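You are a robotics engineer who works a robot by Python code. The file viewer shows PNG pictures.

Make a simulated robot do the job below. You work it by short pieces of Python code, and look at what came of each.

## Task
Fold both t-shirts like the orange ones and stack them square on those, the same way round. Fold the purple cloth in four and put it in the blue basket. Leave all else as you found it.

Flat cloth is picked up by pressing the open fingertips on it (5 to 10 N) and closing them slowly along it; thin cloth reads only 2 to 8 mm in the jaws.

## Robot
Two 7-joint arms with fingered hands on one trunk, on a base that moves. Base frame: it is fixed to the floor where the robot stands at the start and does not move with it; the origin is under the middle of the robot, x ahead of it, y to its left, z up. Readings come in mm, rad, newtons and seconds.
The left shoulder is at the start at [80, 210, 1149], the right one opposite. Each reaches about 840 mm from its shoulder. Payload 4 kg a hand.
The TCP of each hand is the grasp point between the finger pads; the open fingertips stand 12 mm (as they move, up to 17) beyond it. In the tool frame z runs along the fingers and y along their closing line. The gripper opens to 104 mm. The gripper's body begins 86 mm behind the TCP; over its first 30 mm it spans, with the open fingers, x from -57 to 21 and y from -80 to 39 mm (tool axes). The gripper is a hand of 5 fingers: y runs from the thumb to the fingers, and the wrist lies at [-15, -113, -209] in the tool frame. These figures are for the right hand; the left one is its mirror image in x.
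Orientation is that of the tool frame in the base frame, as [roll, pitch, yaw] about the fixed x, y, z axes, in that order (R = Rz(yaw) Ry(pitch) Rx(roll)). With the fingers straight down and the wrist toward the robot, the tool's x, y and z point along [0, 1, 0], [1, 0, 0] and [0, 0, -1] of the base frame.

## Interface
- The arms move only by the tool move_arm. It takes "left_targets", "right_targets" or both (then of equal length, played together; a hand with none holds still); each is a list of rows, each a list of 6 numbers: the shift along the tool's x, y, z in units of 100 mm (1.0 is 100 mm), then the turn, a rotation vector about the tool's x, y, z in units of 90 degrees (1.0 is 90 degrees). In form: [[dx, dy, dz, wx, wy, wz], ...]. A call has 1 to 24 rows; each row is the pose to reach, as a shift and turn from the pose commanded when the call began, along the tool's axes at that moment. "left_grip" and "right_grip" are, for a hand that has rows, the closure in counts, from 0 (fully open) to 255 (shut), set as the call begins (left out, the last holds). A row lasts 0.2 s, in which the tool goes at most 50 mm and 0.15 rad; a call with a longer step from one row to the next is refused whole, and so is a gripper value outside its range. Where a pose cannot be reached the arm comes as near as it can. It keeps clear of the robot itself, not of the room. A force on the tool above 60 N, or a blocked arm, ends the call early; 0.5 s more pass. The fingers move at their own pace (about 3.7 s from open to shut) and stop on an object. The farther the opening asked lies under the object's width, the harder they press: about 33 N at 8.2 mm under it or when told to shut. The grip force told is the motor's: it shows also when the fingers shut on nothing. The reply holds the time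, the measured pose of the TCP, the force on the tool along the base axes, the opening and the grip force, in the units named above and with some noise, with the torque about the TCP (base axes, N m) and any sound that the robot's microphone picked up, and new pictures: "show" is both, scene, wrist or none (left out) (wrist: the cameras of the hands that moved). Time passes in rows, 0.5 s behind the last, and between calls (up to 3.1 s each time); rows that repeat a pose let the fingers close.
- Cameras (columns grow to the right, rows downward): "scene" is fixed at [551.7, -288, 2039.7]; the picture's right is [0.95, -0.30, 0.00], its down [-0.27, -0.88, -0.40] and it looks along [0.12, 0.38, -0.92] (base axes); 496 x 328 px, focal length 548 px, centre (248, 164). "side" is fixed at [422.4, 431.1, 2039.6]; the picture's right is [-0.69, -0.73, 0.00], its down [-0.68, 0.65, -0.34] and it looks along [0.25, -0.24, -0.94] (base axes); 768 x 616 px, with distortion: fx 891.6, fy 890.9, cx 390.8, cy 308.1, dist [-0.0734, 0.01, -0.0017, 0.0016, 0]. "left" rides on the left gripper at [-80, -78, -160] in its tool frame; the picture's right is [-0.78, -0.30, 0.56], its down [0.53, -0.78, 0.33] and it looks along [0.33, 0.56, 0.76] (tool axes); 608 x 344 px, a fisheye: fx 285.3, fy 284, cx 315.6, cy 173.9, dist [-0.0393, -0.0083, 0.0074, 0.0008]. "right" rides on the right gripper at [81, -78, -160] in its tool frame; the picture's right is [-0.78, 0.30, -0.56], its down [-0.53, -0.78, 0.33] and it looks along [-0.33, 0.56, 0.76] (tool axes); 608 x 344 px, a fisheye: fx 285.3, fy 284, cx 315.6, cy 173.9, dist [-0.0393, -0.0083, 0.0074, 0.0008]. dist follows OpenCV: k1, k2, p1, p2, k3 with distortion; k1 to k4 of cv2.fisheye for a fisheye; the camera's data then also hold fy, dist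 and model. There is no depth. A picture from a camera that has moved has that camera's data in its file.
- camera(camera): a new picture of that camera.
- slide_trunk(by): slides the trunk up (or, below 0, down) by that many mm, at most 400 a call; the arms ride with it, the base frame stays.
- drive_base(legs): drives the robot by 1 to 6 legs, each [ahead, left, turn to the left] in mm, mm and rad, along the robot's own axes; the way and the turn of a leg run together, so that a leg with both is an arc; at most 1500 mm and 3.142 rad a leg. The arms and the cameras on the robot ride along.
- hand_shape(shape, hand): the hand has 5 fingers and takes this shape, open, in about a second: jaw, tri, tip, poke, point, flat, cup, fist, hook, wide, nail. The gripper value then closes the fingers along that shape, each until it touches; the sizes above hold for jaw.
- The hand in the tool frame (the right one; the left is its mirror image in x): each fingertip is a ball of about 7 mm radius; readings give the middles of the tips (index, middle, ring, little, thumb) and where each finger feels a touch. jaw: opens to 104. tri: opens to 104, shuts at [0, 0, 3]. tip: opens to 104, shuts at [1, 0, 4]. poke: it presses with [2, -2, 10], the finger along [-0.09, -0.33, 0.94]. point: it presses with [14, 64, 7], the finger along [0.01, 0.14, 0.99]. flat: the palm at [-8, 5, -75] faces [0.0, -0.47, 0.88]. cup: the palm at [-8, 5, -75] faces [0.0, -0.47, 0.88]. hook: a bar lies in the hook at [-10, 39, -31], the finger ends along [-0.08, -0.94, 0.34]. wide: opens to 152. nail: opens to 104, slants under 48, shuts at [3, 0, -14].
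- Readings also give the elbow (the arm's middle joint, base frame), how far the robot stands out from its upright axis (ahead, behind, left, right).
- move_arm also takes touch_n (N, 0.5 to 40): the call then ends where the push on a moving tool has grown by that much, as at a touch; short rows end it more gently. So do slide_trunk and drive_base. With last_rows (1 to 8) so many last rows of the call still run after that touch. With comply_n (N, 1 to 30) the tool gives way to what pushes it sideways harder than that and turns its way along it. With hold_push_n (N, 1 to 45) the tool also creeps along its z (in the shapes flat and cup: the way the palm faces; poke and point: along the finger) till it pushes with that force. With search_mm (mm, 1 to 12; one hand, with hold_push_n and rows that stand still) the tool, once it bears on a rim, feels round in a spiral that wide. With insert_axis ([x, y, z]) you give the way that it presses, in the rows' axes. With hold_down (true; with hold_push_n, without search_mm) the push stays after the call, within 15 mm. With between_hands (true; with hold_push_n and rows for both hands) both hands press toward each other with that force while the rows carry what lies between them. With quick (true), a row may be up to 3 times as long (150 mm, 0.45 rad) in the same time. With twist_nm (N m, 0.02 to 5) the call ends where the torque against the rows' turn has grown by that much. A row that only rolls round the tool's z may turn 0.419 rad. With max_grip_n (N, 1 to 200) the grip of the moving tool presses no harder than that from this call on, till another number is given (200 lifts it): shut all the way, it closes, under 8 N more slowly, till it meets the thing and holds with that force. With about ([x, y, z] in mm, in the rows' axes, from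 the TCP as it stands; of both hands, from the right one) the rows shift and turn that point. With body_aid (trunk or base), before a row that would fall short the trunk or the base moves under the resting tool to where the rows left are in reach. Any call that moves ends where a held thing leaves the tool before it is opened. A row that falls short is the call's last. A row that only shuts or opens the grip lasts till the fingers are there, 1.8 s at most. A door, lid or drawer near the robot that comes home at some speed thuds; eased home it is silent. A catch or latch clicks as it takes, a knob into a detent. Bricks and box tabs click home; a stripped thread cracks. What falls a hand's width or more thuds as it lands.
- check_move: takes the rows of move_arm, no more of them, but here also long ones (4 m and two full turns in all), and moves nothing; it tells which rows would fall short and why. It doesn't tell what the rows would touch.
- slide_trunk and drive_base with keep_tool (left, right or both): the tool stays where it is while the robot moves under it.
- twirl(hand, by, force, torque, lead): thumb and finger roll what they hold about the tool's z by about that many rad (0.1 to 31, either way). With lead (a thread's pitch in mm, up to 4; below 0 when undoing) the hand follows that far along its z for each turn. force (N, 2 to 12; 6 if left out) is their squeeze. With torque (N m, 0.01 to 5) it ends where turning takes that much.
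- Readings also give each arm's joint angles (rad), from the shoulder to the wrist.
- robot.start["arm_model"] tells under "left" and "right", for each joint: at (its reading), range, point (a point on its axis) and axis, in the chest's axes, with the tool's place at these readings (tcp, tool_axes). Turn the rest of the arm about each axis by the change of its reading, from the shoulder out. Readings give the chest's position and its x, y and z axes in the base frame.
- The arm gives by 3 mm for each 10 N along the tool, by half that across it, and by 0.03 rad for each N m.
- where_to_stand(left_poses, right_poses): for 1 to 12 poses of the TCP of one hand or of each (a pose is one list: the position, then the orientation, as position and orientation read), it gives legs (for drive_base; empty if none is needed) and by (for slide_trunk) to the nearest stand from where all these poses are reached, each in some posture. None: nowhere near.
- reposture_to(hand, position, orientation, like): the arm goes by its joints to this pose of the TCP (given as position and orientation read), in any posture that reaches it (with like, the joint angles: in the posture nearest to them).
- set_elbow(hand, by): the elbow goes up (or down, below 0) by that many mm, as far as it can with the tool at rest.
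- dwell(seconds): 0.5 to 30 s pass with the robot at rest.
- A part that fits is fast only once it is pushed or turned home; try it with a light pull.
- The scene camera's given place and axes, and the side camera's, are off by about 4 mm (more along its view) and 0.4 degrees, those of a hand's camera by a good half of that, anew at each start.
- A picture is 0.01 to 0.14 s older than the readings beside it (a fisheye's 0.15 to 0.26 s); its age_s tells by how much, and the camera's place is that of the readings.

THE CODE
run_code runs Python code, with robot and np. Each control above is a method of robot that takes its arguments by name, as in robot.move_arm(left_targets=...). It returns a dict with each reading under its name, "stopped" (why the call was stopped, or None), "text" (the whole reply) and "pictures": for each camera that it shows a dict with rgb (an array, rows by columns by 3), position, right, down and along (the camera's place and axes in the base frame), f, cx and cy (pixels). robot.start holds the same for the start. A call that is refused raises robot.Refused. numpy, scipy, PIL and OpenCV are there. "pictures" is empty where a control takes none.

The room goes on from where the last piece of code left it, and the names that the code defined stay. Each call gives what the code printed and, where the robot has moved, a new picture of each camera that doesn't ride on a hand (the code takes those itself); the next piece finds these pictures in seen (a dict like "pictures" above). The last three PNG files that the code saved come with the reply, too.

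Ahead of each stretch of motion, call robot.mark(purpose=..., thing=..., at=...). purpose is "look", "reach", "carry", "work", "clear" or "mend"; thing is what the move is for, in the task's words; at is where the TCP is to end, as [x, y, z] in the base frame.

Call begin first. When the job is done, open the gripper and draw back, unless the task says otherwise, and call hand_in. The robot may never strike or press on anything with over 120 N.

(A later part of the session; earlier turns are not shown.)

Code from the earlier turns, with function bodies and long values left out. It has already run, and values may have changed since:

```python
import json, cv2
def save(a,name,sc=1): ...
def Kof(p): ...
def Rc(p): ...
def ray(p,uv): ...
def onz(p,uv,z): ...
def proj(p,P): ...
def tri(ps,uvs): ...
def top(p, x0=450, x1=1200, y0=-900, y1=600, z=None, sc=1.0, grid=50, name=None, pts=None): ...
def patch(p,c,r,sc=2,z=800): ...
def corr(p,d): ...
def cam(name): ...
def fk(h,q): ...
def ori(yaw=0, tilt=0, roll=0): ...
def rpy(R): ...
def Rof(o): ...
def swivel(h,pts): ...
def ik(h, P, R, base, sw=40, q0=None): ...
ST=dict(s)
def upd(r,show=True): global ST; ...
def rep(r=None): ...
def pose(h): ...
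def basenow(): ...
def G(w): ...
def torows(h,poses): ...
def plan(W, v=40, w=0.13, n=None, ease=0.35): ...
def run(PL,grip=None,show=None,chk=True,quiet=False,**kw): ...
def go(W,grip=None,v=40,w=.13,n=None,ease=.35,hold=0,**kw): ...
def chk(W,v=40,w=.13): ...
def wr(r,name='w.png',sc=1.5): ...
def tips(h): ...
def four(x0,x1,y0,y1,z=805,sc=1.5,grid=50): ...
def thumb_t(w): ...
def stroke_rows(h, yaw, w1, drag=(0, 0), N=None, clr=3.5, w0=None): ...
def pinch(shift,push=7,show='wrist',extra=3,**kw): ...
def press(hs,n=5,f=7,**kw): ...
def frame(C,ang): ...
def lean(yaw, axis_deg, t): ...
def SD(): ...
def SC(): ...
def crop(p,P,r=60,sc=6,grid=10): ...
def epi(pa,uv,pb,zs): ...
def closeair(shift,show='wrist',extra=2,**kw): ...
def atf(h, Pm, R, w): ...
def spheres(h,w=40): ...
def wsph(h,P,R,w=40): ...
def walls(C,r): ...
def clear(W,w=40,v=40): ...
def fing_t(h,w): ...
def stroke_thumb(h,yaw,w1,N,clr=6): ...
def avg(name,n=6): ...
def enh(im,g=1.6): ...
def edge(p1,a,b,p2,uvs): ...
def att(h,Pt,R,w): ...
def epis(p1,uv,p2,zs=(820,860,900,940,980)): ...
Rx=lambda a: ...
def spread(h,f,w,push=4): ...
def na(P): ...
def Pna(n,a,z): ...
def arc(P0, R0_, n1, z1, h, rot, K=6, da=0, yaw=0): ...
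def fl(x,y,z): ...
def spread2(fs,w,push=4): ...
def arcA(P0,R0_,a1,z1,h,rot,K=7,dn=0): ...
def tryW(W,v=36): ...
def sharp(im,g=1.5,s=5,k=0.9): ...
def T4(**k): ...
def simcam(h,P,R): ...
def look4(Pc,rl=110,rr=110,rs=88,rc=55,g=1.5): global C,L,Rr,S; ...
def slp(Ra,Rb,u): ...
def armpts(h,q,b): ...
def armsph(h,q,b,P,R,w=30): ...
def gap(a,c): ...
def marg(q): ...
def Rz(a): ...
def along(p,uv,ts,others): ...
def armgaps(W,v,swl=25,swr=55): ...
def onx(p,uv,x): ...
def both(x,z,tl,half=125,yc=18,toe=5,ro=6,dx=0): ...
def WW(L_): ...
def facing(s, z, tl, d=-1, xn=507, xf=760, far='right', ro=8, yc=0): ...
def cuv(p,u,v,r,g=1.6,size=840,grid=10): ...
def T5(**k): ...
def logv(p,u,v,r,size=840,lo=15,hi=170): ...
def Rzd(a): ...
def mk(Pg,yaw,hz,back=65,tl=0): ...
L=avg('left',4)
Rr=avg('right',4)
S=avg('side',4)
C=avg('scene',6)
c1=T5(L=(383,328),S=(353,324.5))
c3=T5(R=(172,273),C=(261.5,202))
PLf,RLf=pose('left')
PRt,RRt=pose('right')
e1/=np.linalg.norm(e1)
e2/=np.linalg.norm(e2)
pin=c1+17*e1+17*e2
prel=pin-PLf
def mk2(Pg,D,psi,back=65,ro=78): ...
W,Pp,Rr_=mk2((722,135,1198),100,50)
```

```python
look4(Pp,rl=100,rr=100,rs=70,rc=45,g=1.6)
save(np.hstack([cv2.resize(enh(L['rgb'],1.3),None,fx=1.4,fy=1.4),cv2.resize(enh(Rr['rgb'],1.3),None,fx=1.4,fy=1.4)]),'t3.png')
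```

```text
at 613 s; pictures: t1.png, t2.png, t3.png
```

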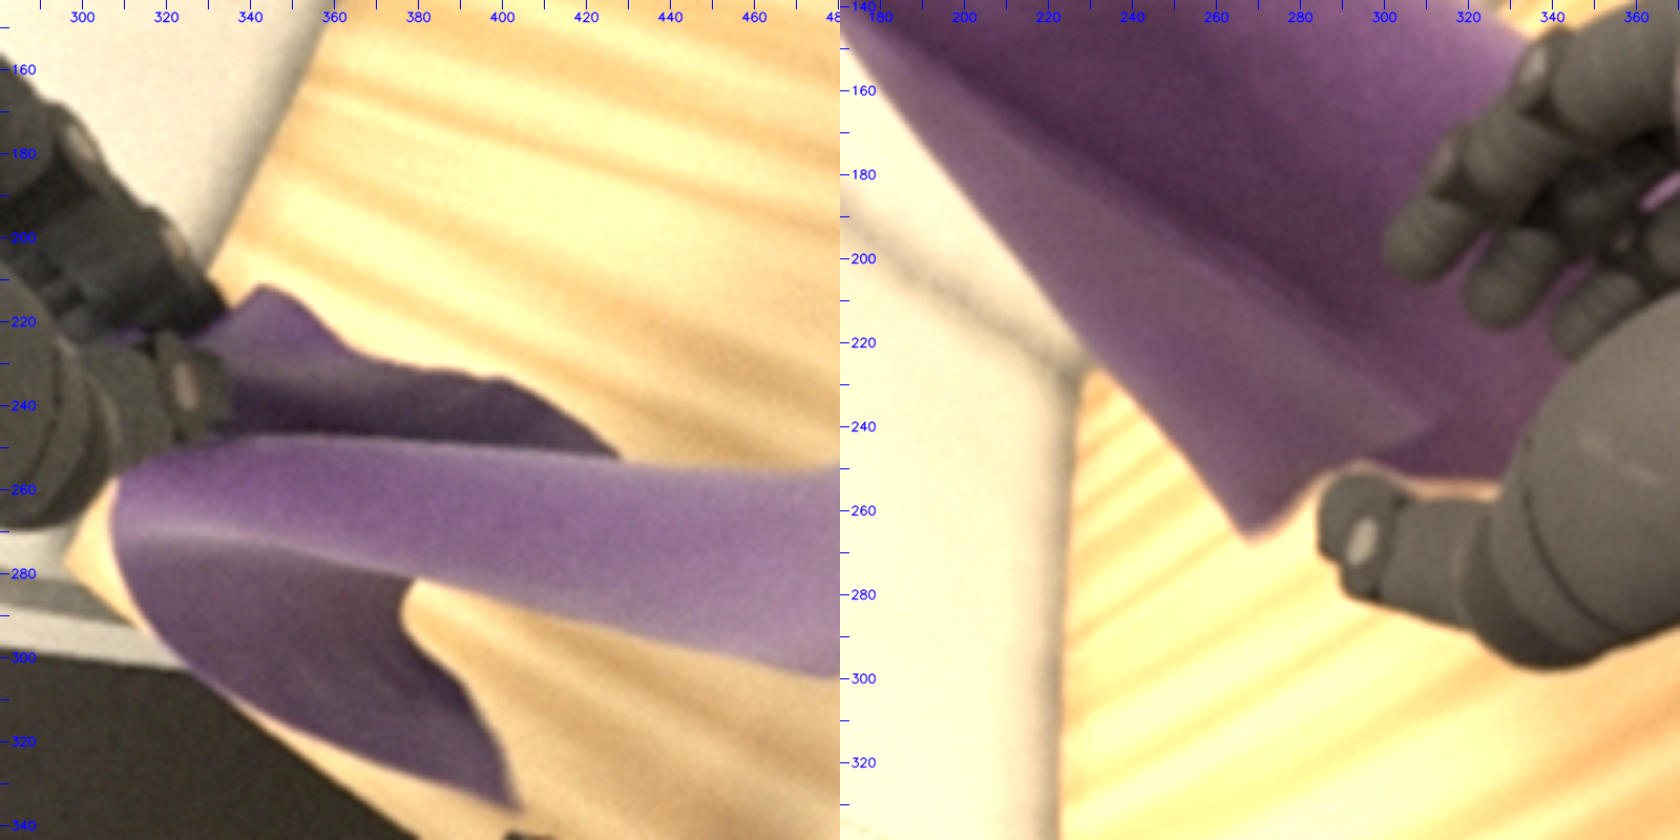

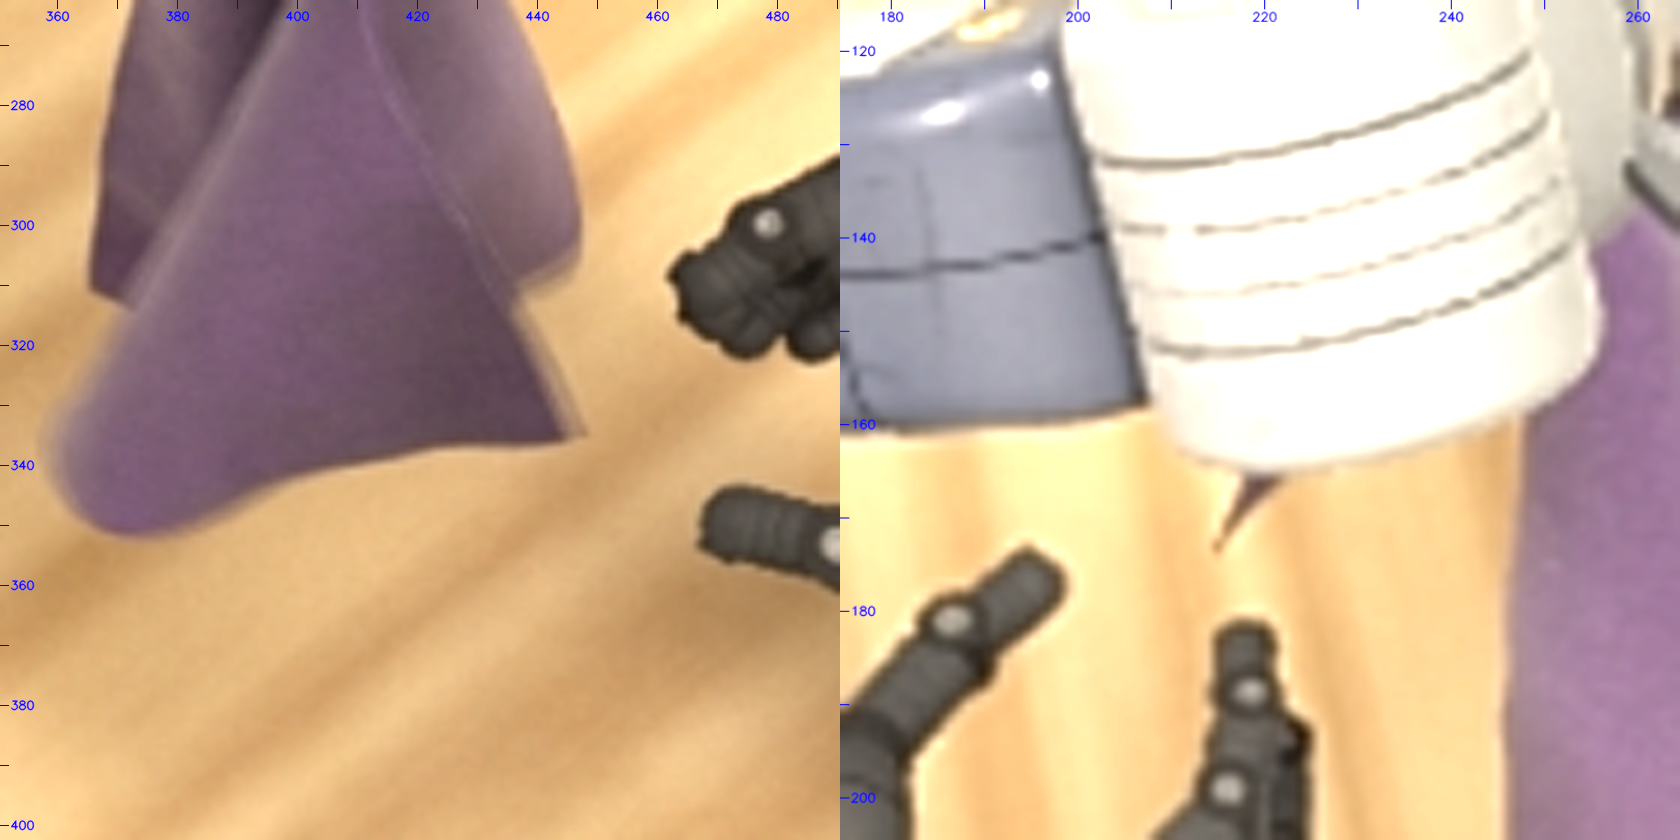

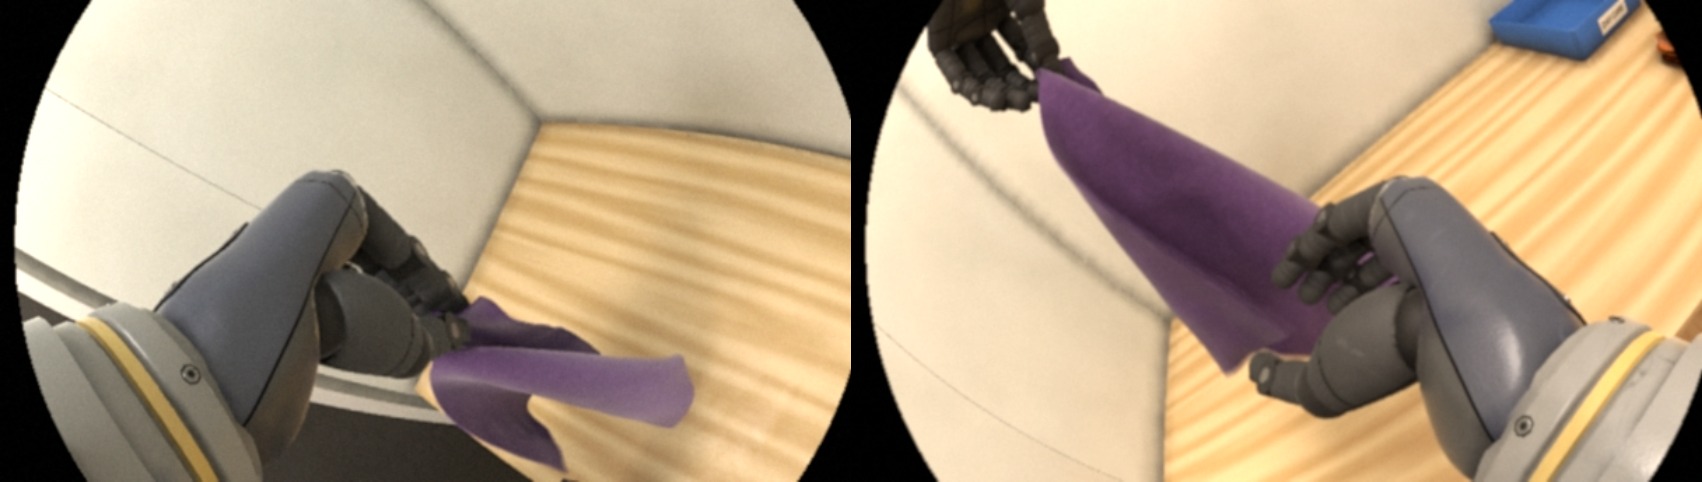

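```python
look4(Pp,rl=70,rr=70,rs=50,rc=25,g=1.6)
c1=T5(L=(405,337),S=(446,335.5),R=(311,240),C=(215,173))
PRt,RRt=pose('right');print(((c1-PRt)@RRt).round(0))
print(edge(S,(446,335.5),(417,282),L,[(404,337),(390,331),(370,323),(350,313),(330,302)]).round(0))
print(edge(S,(446,335.5),(400,342),L,[(404,337),(400,325),(395,314),(388,304),(380,296)]).round(0))
```

```text
{'L': (405, 337), 'S': (446, 335.5), 'R': (311, 240), 'C': (215, 173)} [623. 134. 986.] [11.5  3.2  1.9  9.9] to right grip 43.0 {}
[-24.   4.  36.]
[[ 615.  133.  957.]
 [ 626.  139. 1001.]
 [ 636.  146. 1049.]
 [ 647.  152. 1090.]
 [ 656.  156. 1123.]]
[[620. 127. 974.]
 [631. 143. 971.]
 [642. 158. 971.]
 [651. 173. 975.]
 [658. 186. 983.]]
at 613 s; pictures: t1.png, t2.png
```

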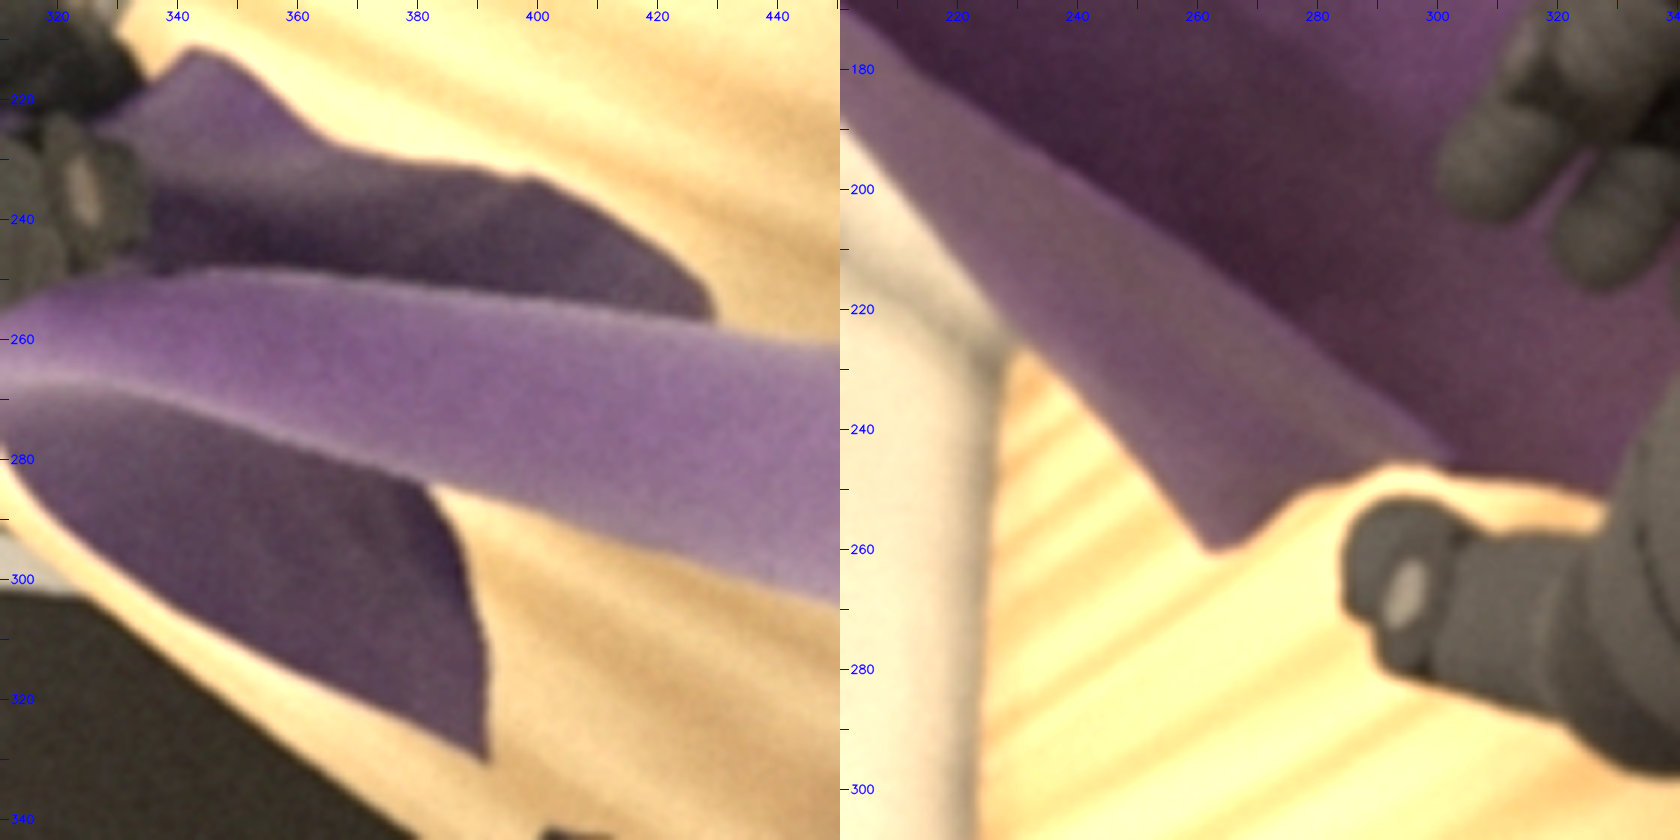

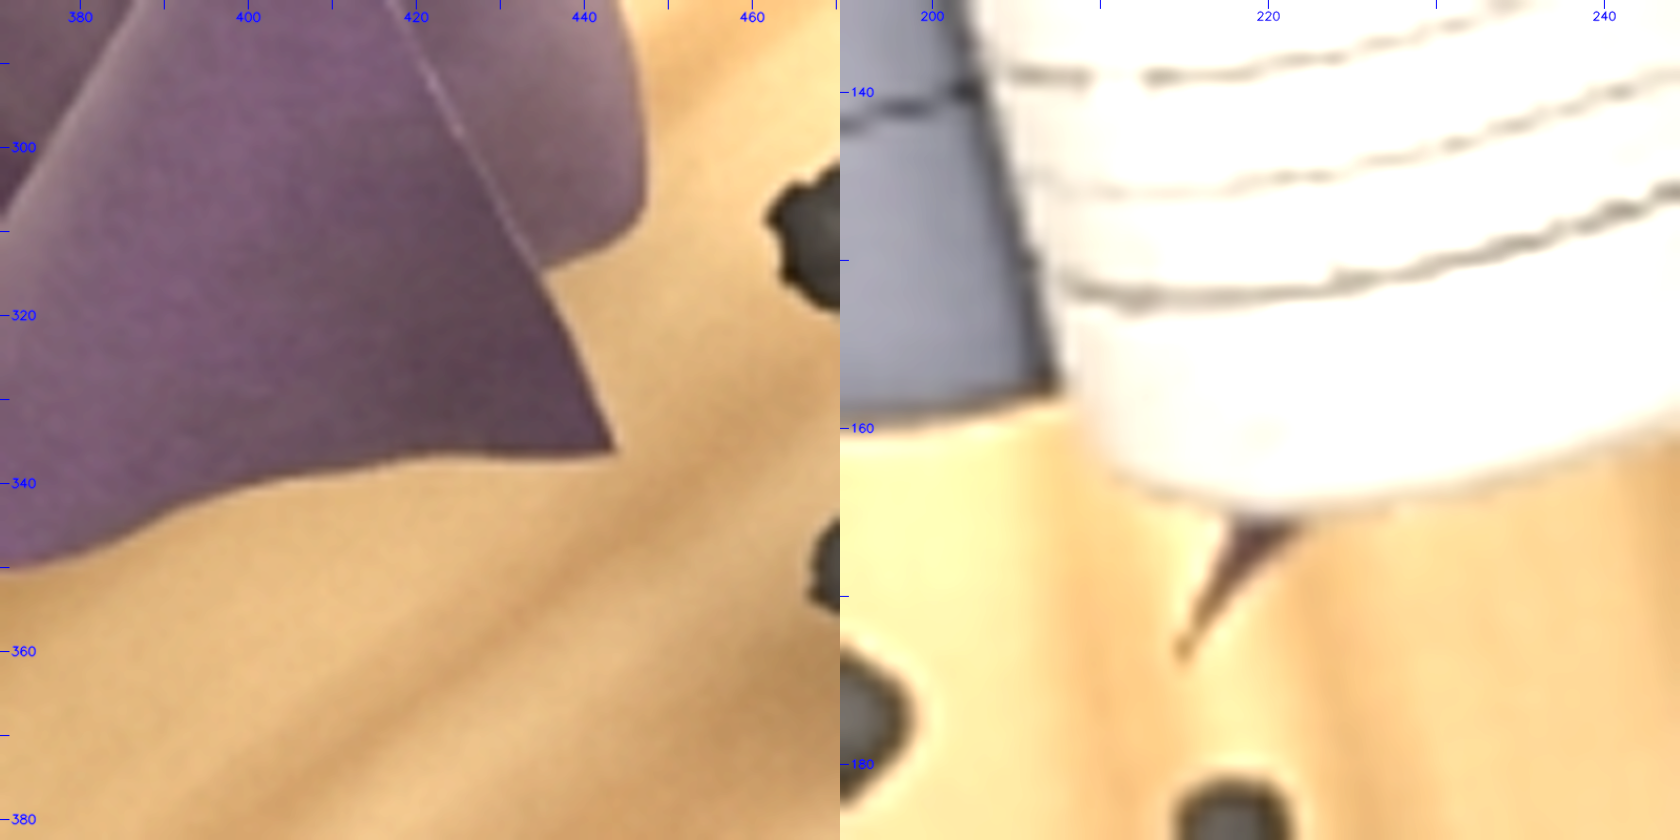

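```python
c1=T5(L=(392,331),S=(444,336.5),R=(303,245),C=(215,173.5))
print(((c1-PRt)@RRt).round(0))
E2=edge(S,(444,336.5),(417,282),L,[(392,331),(380,324),(360,313),(340,302)]);print(E2.round(0))
E1=edge(S,(444,336.5),(405,339),L,[(392,331),(392,320),(391,308),(388,295),(382,285)]);print(E1.round(0))
```

```text
{'L': (392, 331), 'S': (444, 336.5), 'R': (303, 245), 'C': (215, 173.5)} [623. 141. 989.] [0.6 1.1 1.  1. ] to right grip 45.0 {}
[-19.  -0.  40.]
[[ 624.  141.  992.]
 [ 635.  144. 1028.]
 [ 648.  149. 1075.]
 [ 658.  154. 1112.]]
[[623. 142. 988.]
 [635. 153. 982.]
 [648. 165. 976.]
 [662. 181. 972.]
 [672. 194. 977.]]
at 613 s; pictures: none, as the robot has not moved
```

```python
Rr_=ori(46-90,-5,75);Pp=np.array([639.5,152.5,1003.])
W={'right':[(Pp-28*Rr_[:,2],slp(RRt,Rr_,.7)),(Pp,Rr_)]};chk(W,16)
robot.mark(purpose='reach',thing='purple cloth',at=Pp.round(0).tolist())
r=go(W,v=16,hold=1)
look4(Pp,rl=60,rr=60,rs=45,rc=25,g=1.6)
```

```text
4 every row is in reach
right fingertips at the last pose, as now bent (base frame): [[660.0, 139.0, 1006.0], [656.0, 137.0, 989.0], [650.0, 131.0, 974.0], [639.0, 120.0, 962.0], [623.0, 171.0, 1004.0]]
t 614.0 stopped None base [48.3, 39.7, 0.002] chest [53.8, 38.6, 1177.4]
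  l [722.1, 135.4, 1197.7] F [-1.4, 1.4, 0.3] w 0.0 g 16.1 el [412.0, 154.0, 1222.0] q [-0.35, 1.78, -0.4, 0.36, -0.38, -1.85, 0.97]
  r [639.3, 151.9, 1003.6] F [-2.0, -0.5, -1.4] w 32.0 g 0.0 el [126.0, 49.0, 973.0] q [-1.5, 0.84, 1.25, 1.56, -0.81, -0.48, 1.48]
   {"right joints allow a turn about the tool's z of": [1.047, -6.283], 'stops so far': 1}
at 615 s; pictures: scene, side, t1.png, t2.png
```

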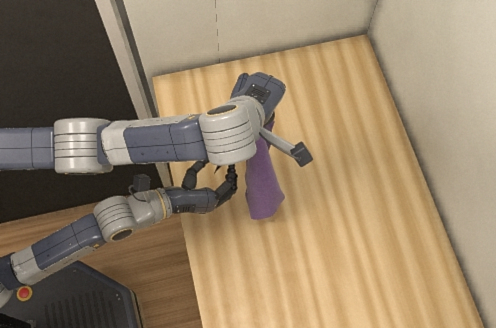

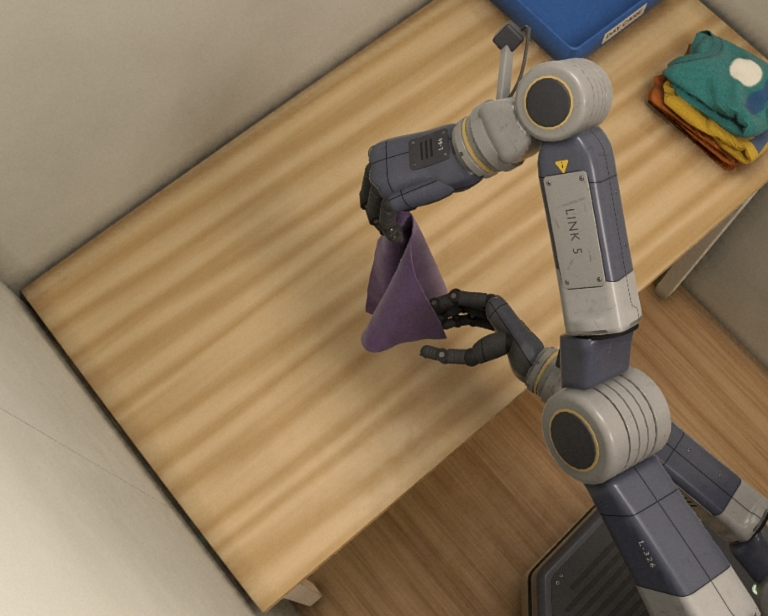

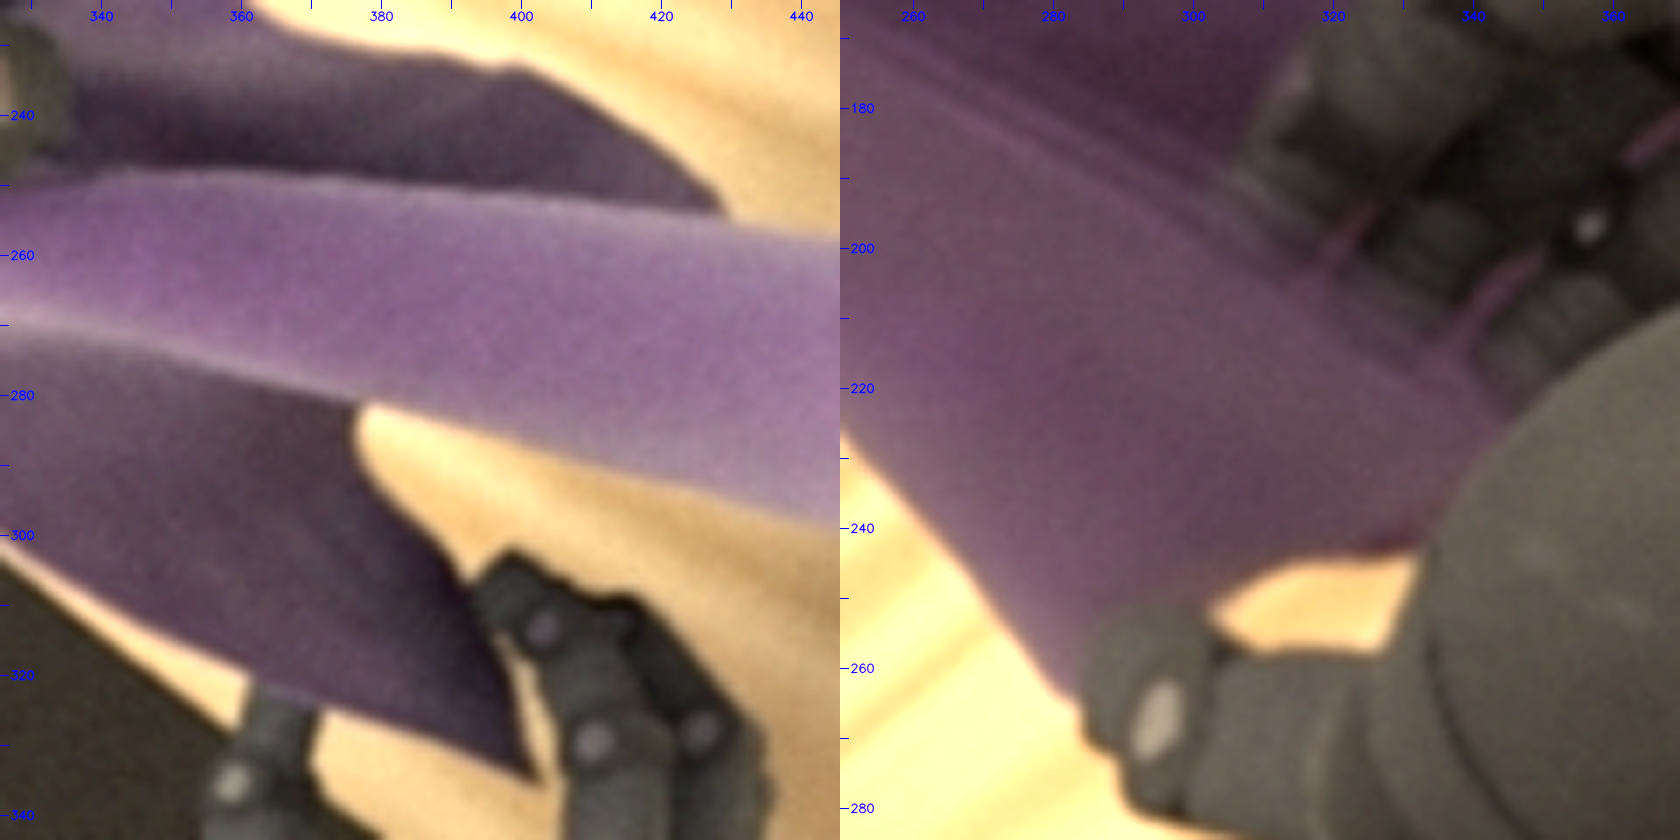

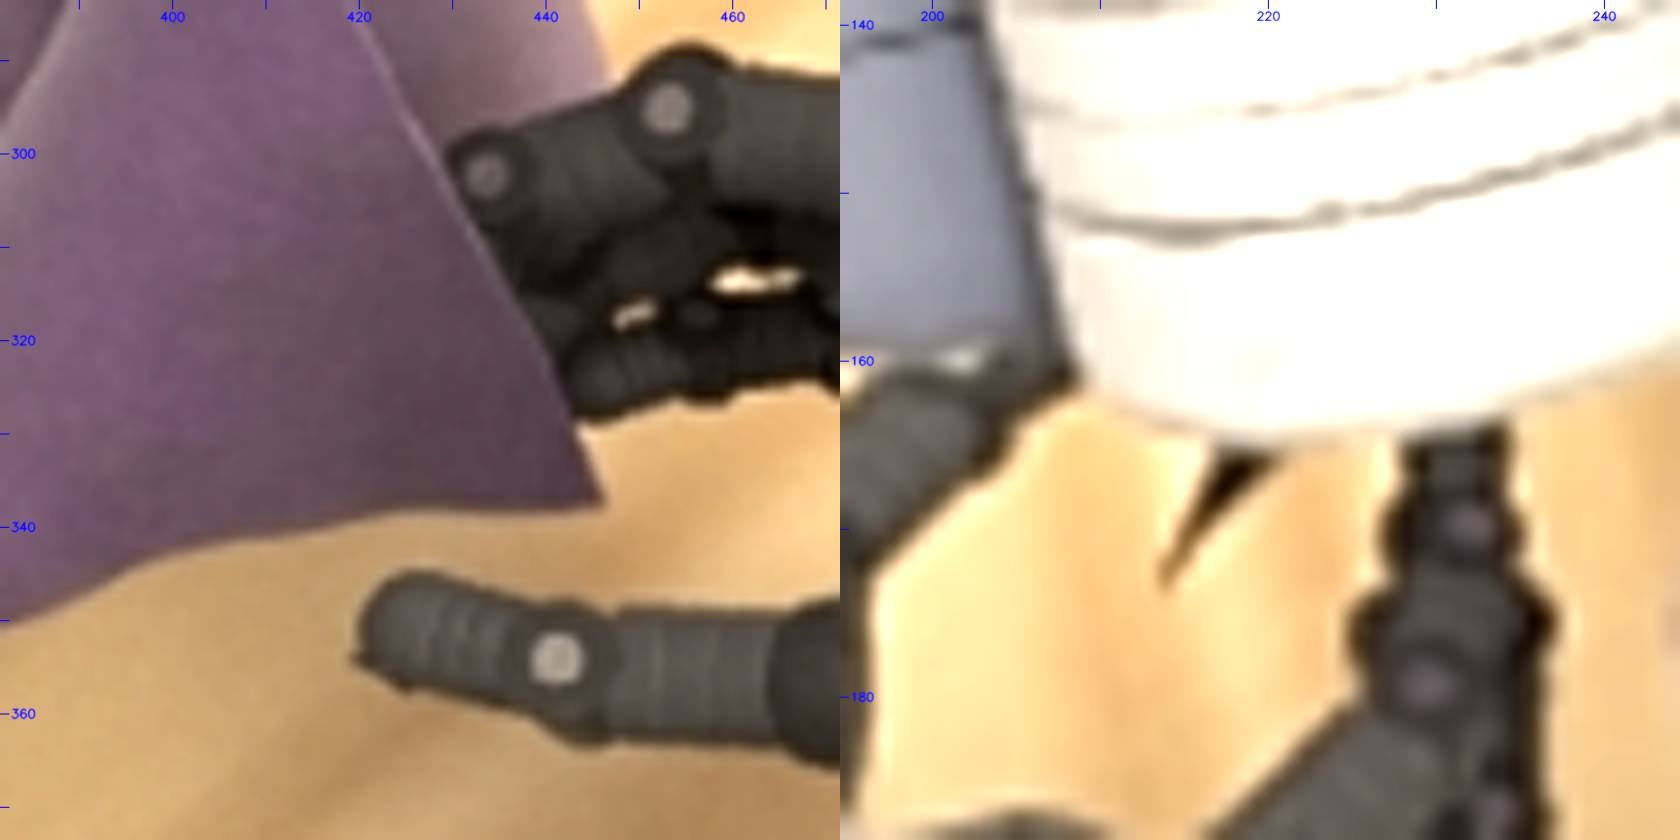

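```python
r=closeair({'right':0},show=None,max_grip_n=16)
print(np.round(ST['right_fingertips'],0))
look4(Pp,rl=60,rr=60,rs=45,rc=25,g=1.7)
```

```text
t 618.3 stopped None base [48.3, 39.7, 0.002] chest [53.8, 38.6, 1177.4]
  l [722.2, 135.3, 1197.7] F [-1.4, 1.4, 0.2] w 0.0 g 15.7 el [412.0, 154.0, 1222.0] q [-0.35, 1.78, -0.4, 0.35, -0.38, -1.85, 0.97]
  r [639.0, 152.0, 1003.5] F [-2.0, -0.5, -1.4] w 0.0 g 15.9 el [126.0, 48.0, 973.0] q [-1.5, 0.84, 1.25, 1.56, -0.81, -0.48, 1.48]
   {"right joints allow a turn about the tool's z of": [1.047, -6.283], 'stops so far': 1}
[[  2.   5.   5.]
 [-10.   6.   4.]
 [-28.   0.   1.]
 [-42.   1. -12.]
 [ -1.  -8.   3.]]
at 619 s; pictures: scene, side, t1.png, t2.png
```

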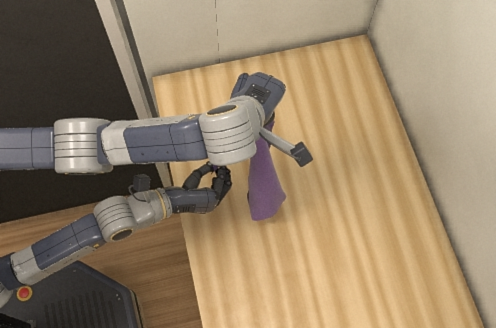

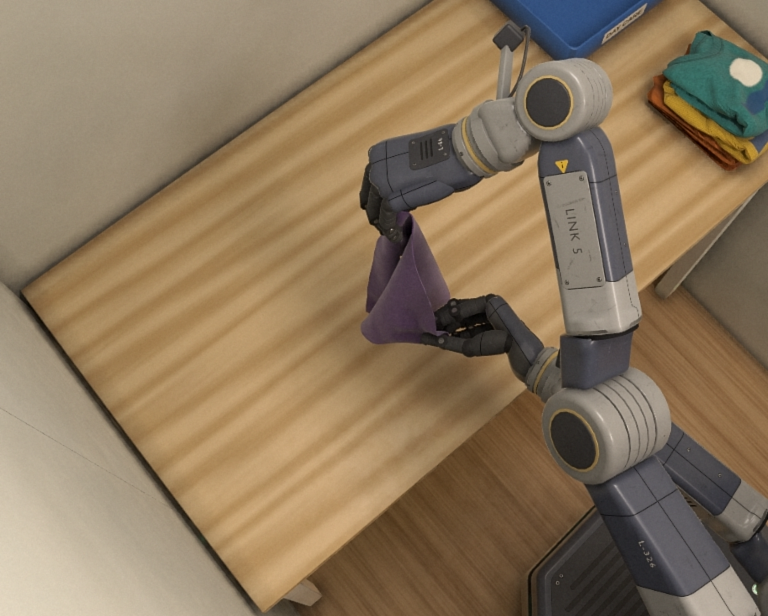

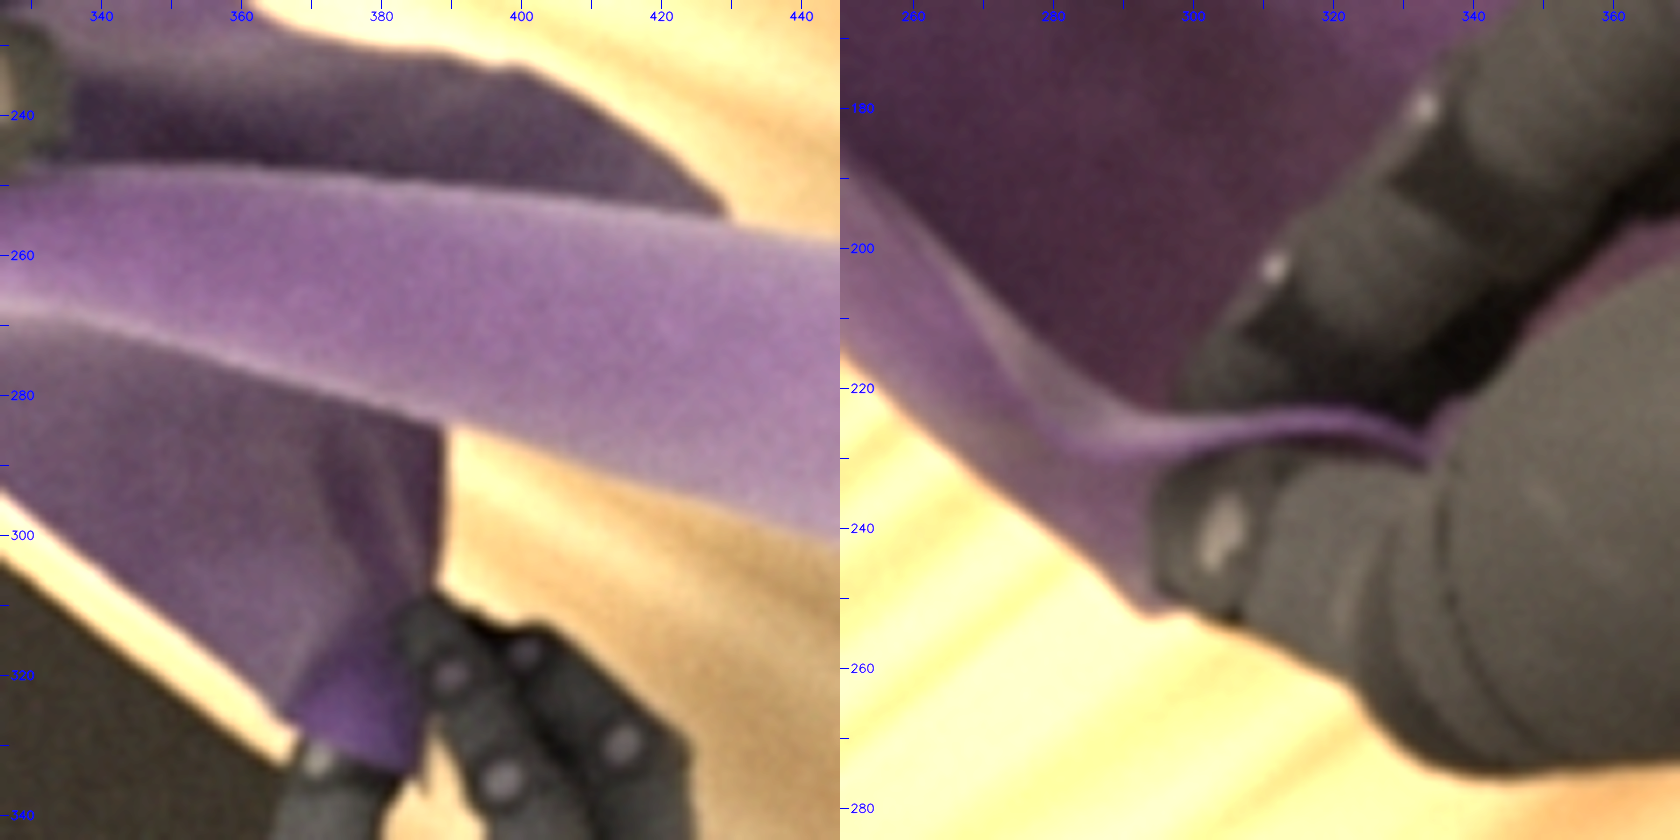

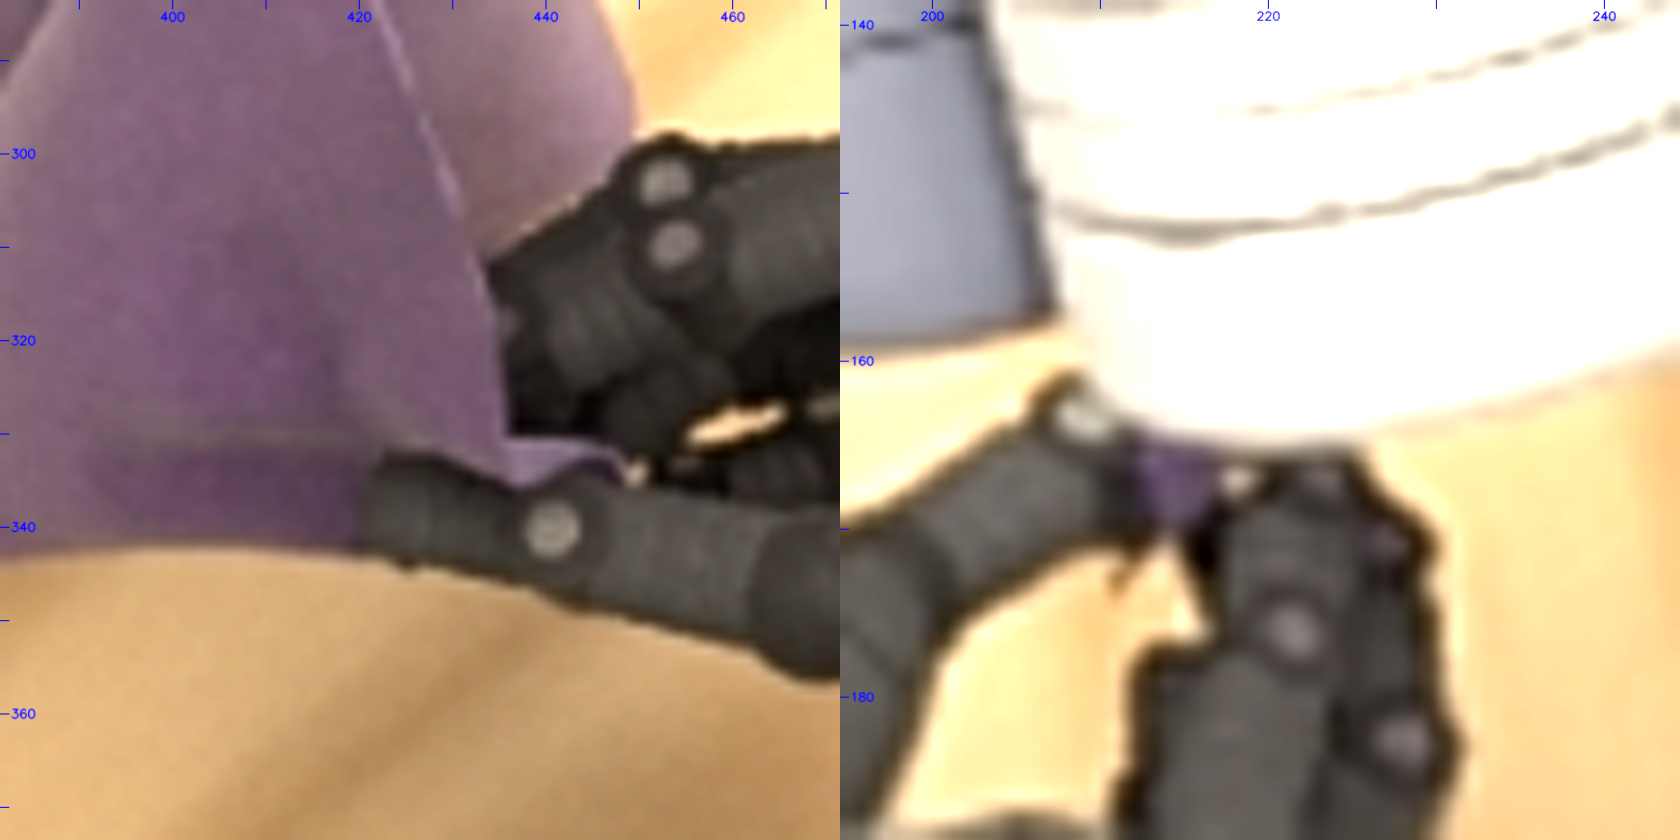

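```python
W1={'right':[(np.array([645,75,1040.]),ori(-28,0,52)),(np.array([680,10,1125.]),ori(-12,5,28))],
    'left':[(np.array([706,185,1175.]),ori(46,8,0)),(np.array([676,203,1115.]),ori(42,8,-8))]}
Rl=ori(10-90,-8,85)
W2={'right':[(np.array([700,-5,1160.]),ori(-6,8,16)),(np.array([722,-12,1195.]),ori(0,10,5)),(np.array([722,-12,1195.]),ori(0,10,5)),(np.array([722,-12,1195.]),ori(0,10,5))],
    'left':[(np.array([660,228,1125.]),ori(34,8,-8)),(np.array([600,240,1085.]),ori(-10,5,12)),(np.array([535,175,1020.]),ori(-55,-3,55)),(np.array([510,90,992.]),Rl)]}
W={h:W1[h]+W2[h] for h in W1};tryW(W,36);clear(W,30,36)
PL=plan(W1,30);print([round(np.linalg.norm(a[0]-b[0])) for a,b in zip(PL['left'],PL['right'])])
```

```text
31 every row is in reach
hand-hand [164, 158, 143, 124, 100, 72, 41, 27, 40, 42, 47, 58, 77, 100, 124, 145, 167, 178, 192, 205, 210, 215, 216, 216, 220, 225, 228, 233, 235, 236, 239] walls b/l/r [362. 244. 516.]
[207, 200, 193, 187, 182, 178, 177, 183, 193]
at 619 s; pictures: scene, side
```

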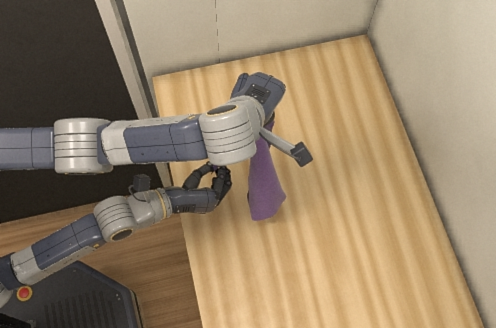

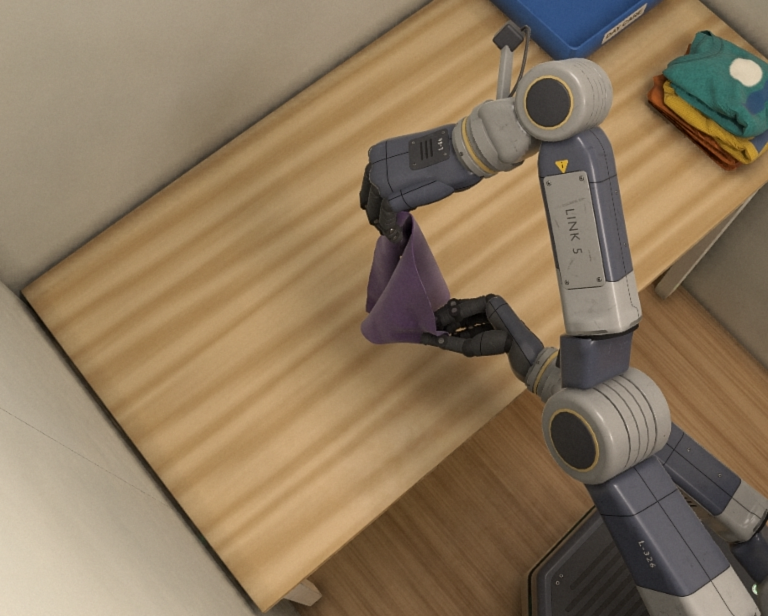

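```python
W1={'right':[(np.array([652,70,1035.]),ori(-30,0,52)),(np.array([692,12,1110.]),ori(-15,5,28))],
    'left':[(np.array([704,195,1178.]),ori(40,8,0)),(np.array([676,212,1125.]),ori(27,8,-8))]}
W2['left'][0]=(np.array([662,232,1132.]),ori(18,8,-6))
W={h:W1[h]+W2[h] for h in W1};tryW(W,36);clear(W,30,36)
robot.mark(purpose='mend',thing='purple cloth',at=[722,-12,1195])
r=go(W1,v=30,ease=.2,quiet=True)
r=run({h:[pose(h)]*2 for h in('left',)},grip={'left':33},quiet=True)
robot.mark(purpose='reach',thing='purple cloth',at=[510,90,992])
r=go(W2,v=36,ease=.2,hold=2)
```

```text
29 every row is in reach
hand-hand [164, 159, 143, 126, 107, 87, 60, 34, 36, 53, 63, 82, 112, 141, 166, 179, 193, 207, 212, 216, 216, 216, 220, 225, 228, 233, 235, 236, 239] walls b/l/r [362. 243. 525.]
t 629.1 stopped None base [48.3, 39.7, 0.002] chest [53.1, 38.4, 1177.6]
  l [509.4, 89.3, 992.7] F [-1.6, 2.5, 1.5] w 34.2 g 0.1 el [26.0, 211.0, 898.0] q [0.48, -0.33, -0.84, 2.25, 0.15, -0.64, -2.01]
  r [721.5, -12.2, 1195.8] F [-0.9, 0.7, -0.8] w 0.0 g 15.8 el [384.0, -13.0, 1146.0] q [-0.53, 1.53, 0.47, 1.04, -0.6, -1.6, -0.02]
   {"left joints allow a turn about the tool's z of": [1.047, -0.524], "right joints allow a turn about the tool's z of": [1.047, -1.396], 'stops so far': 1}
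at 629 s; pictures: scene, side
```

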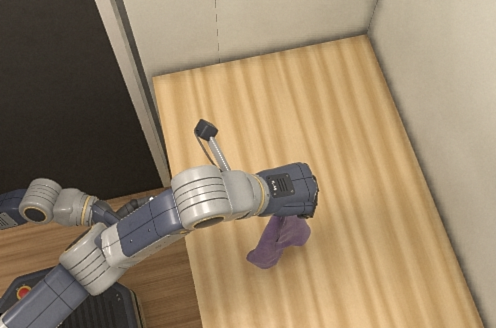

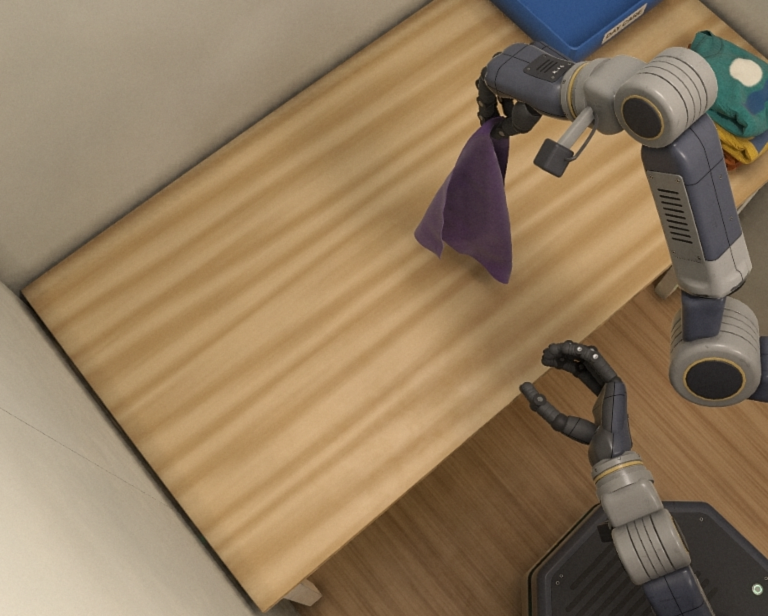

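```python
look4([680,20,1000],rl=140,rr=120,rs=100,rc=60,g=1.6)
```

```text
at 630 s; pictures: t1.png, t2.png
```

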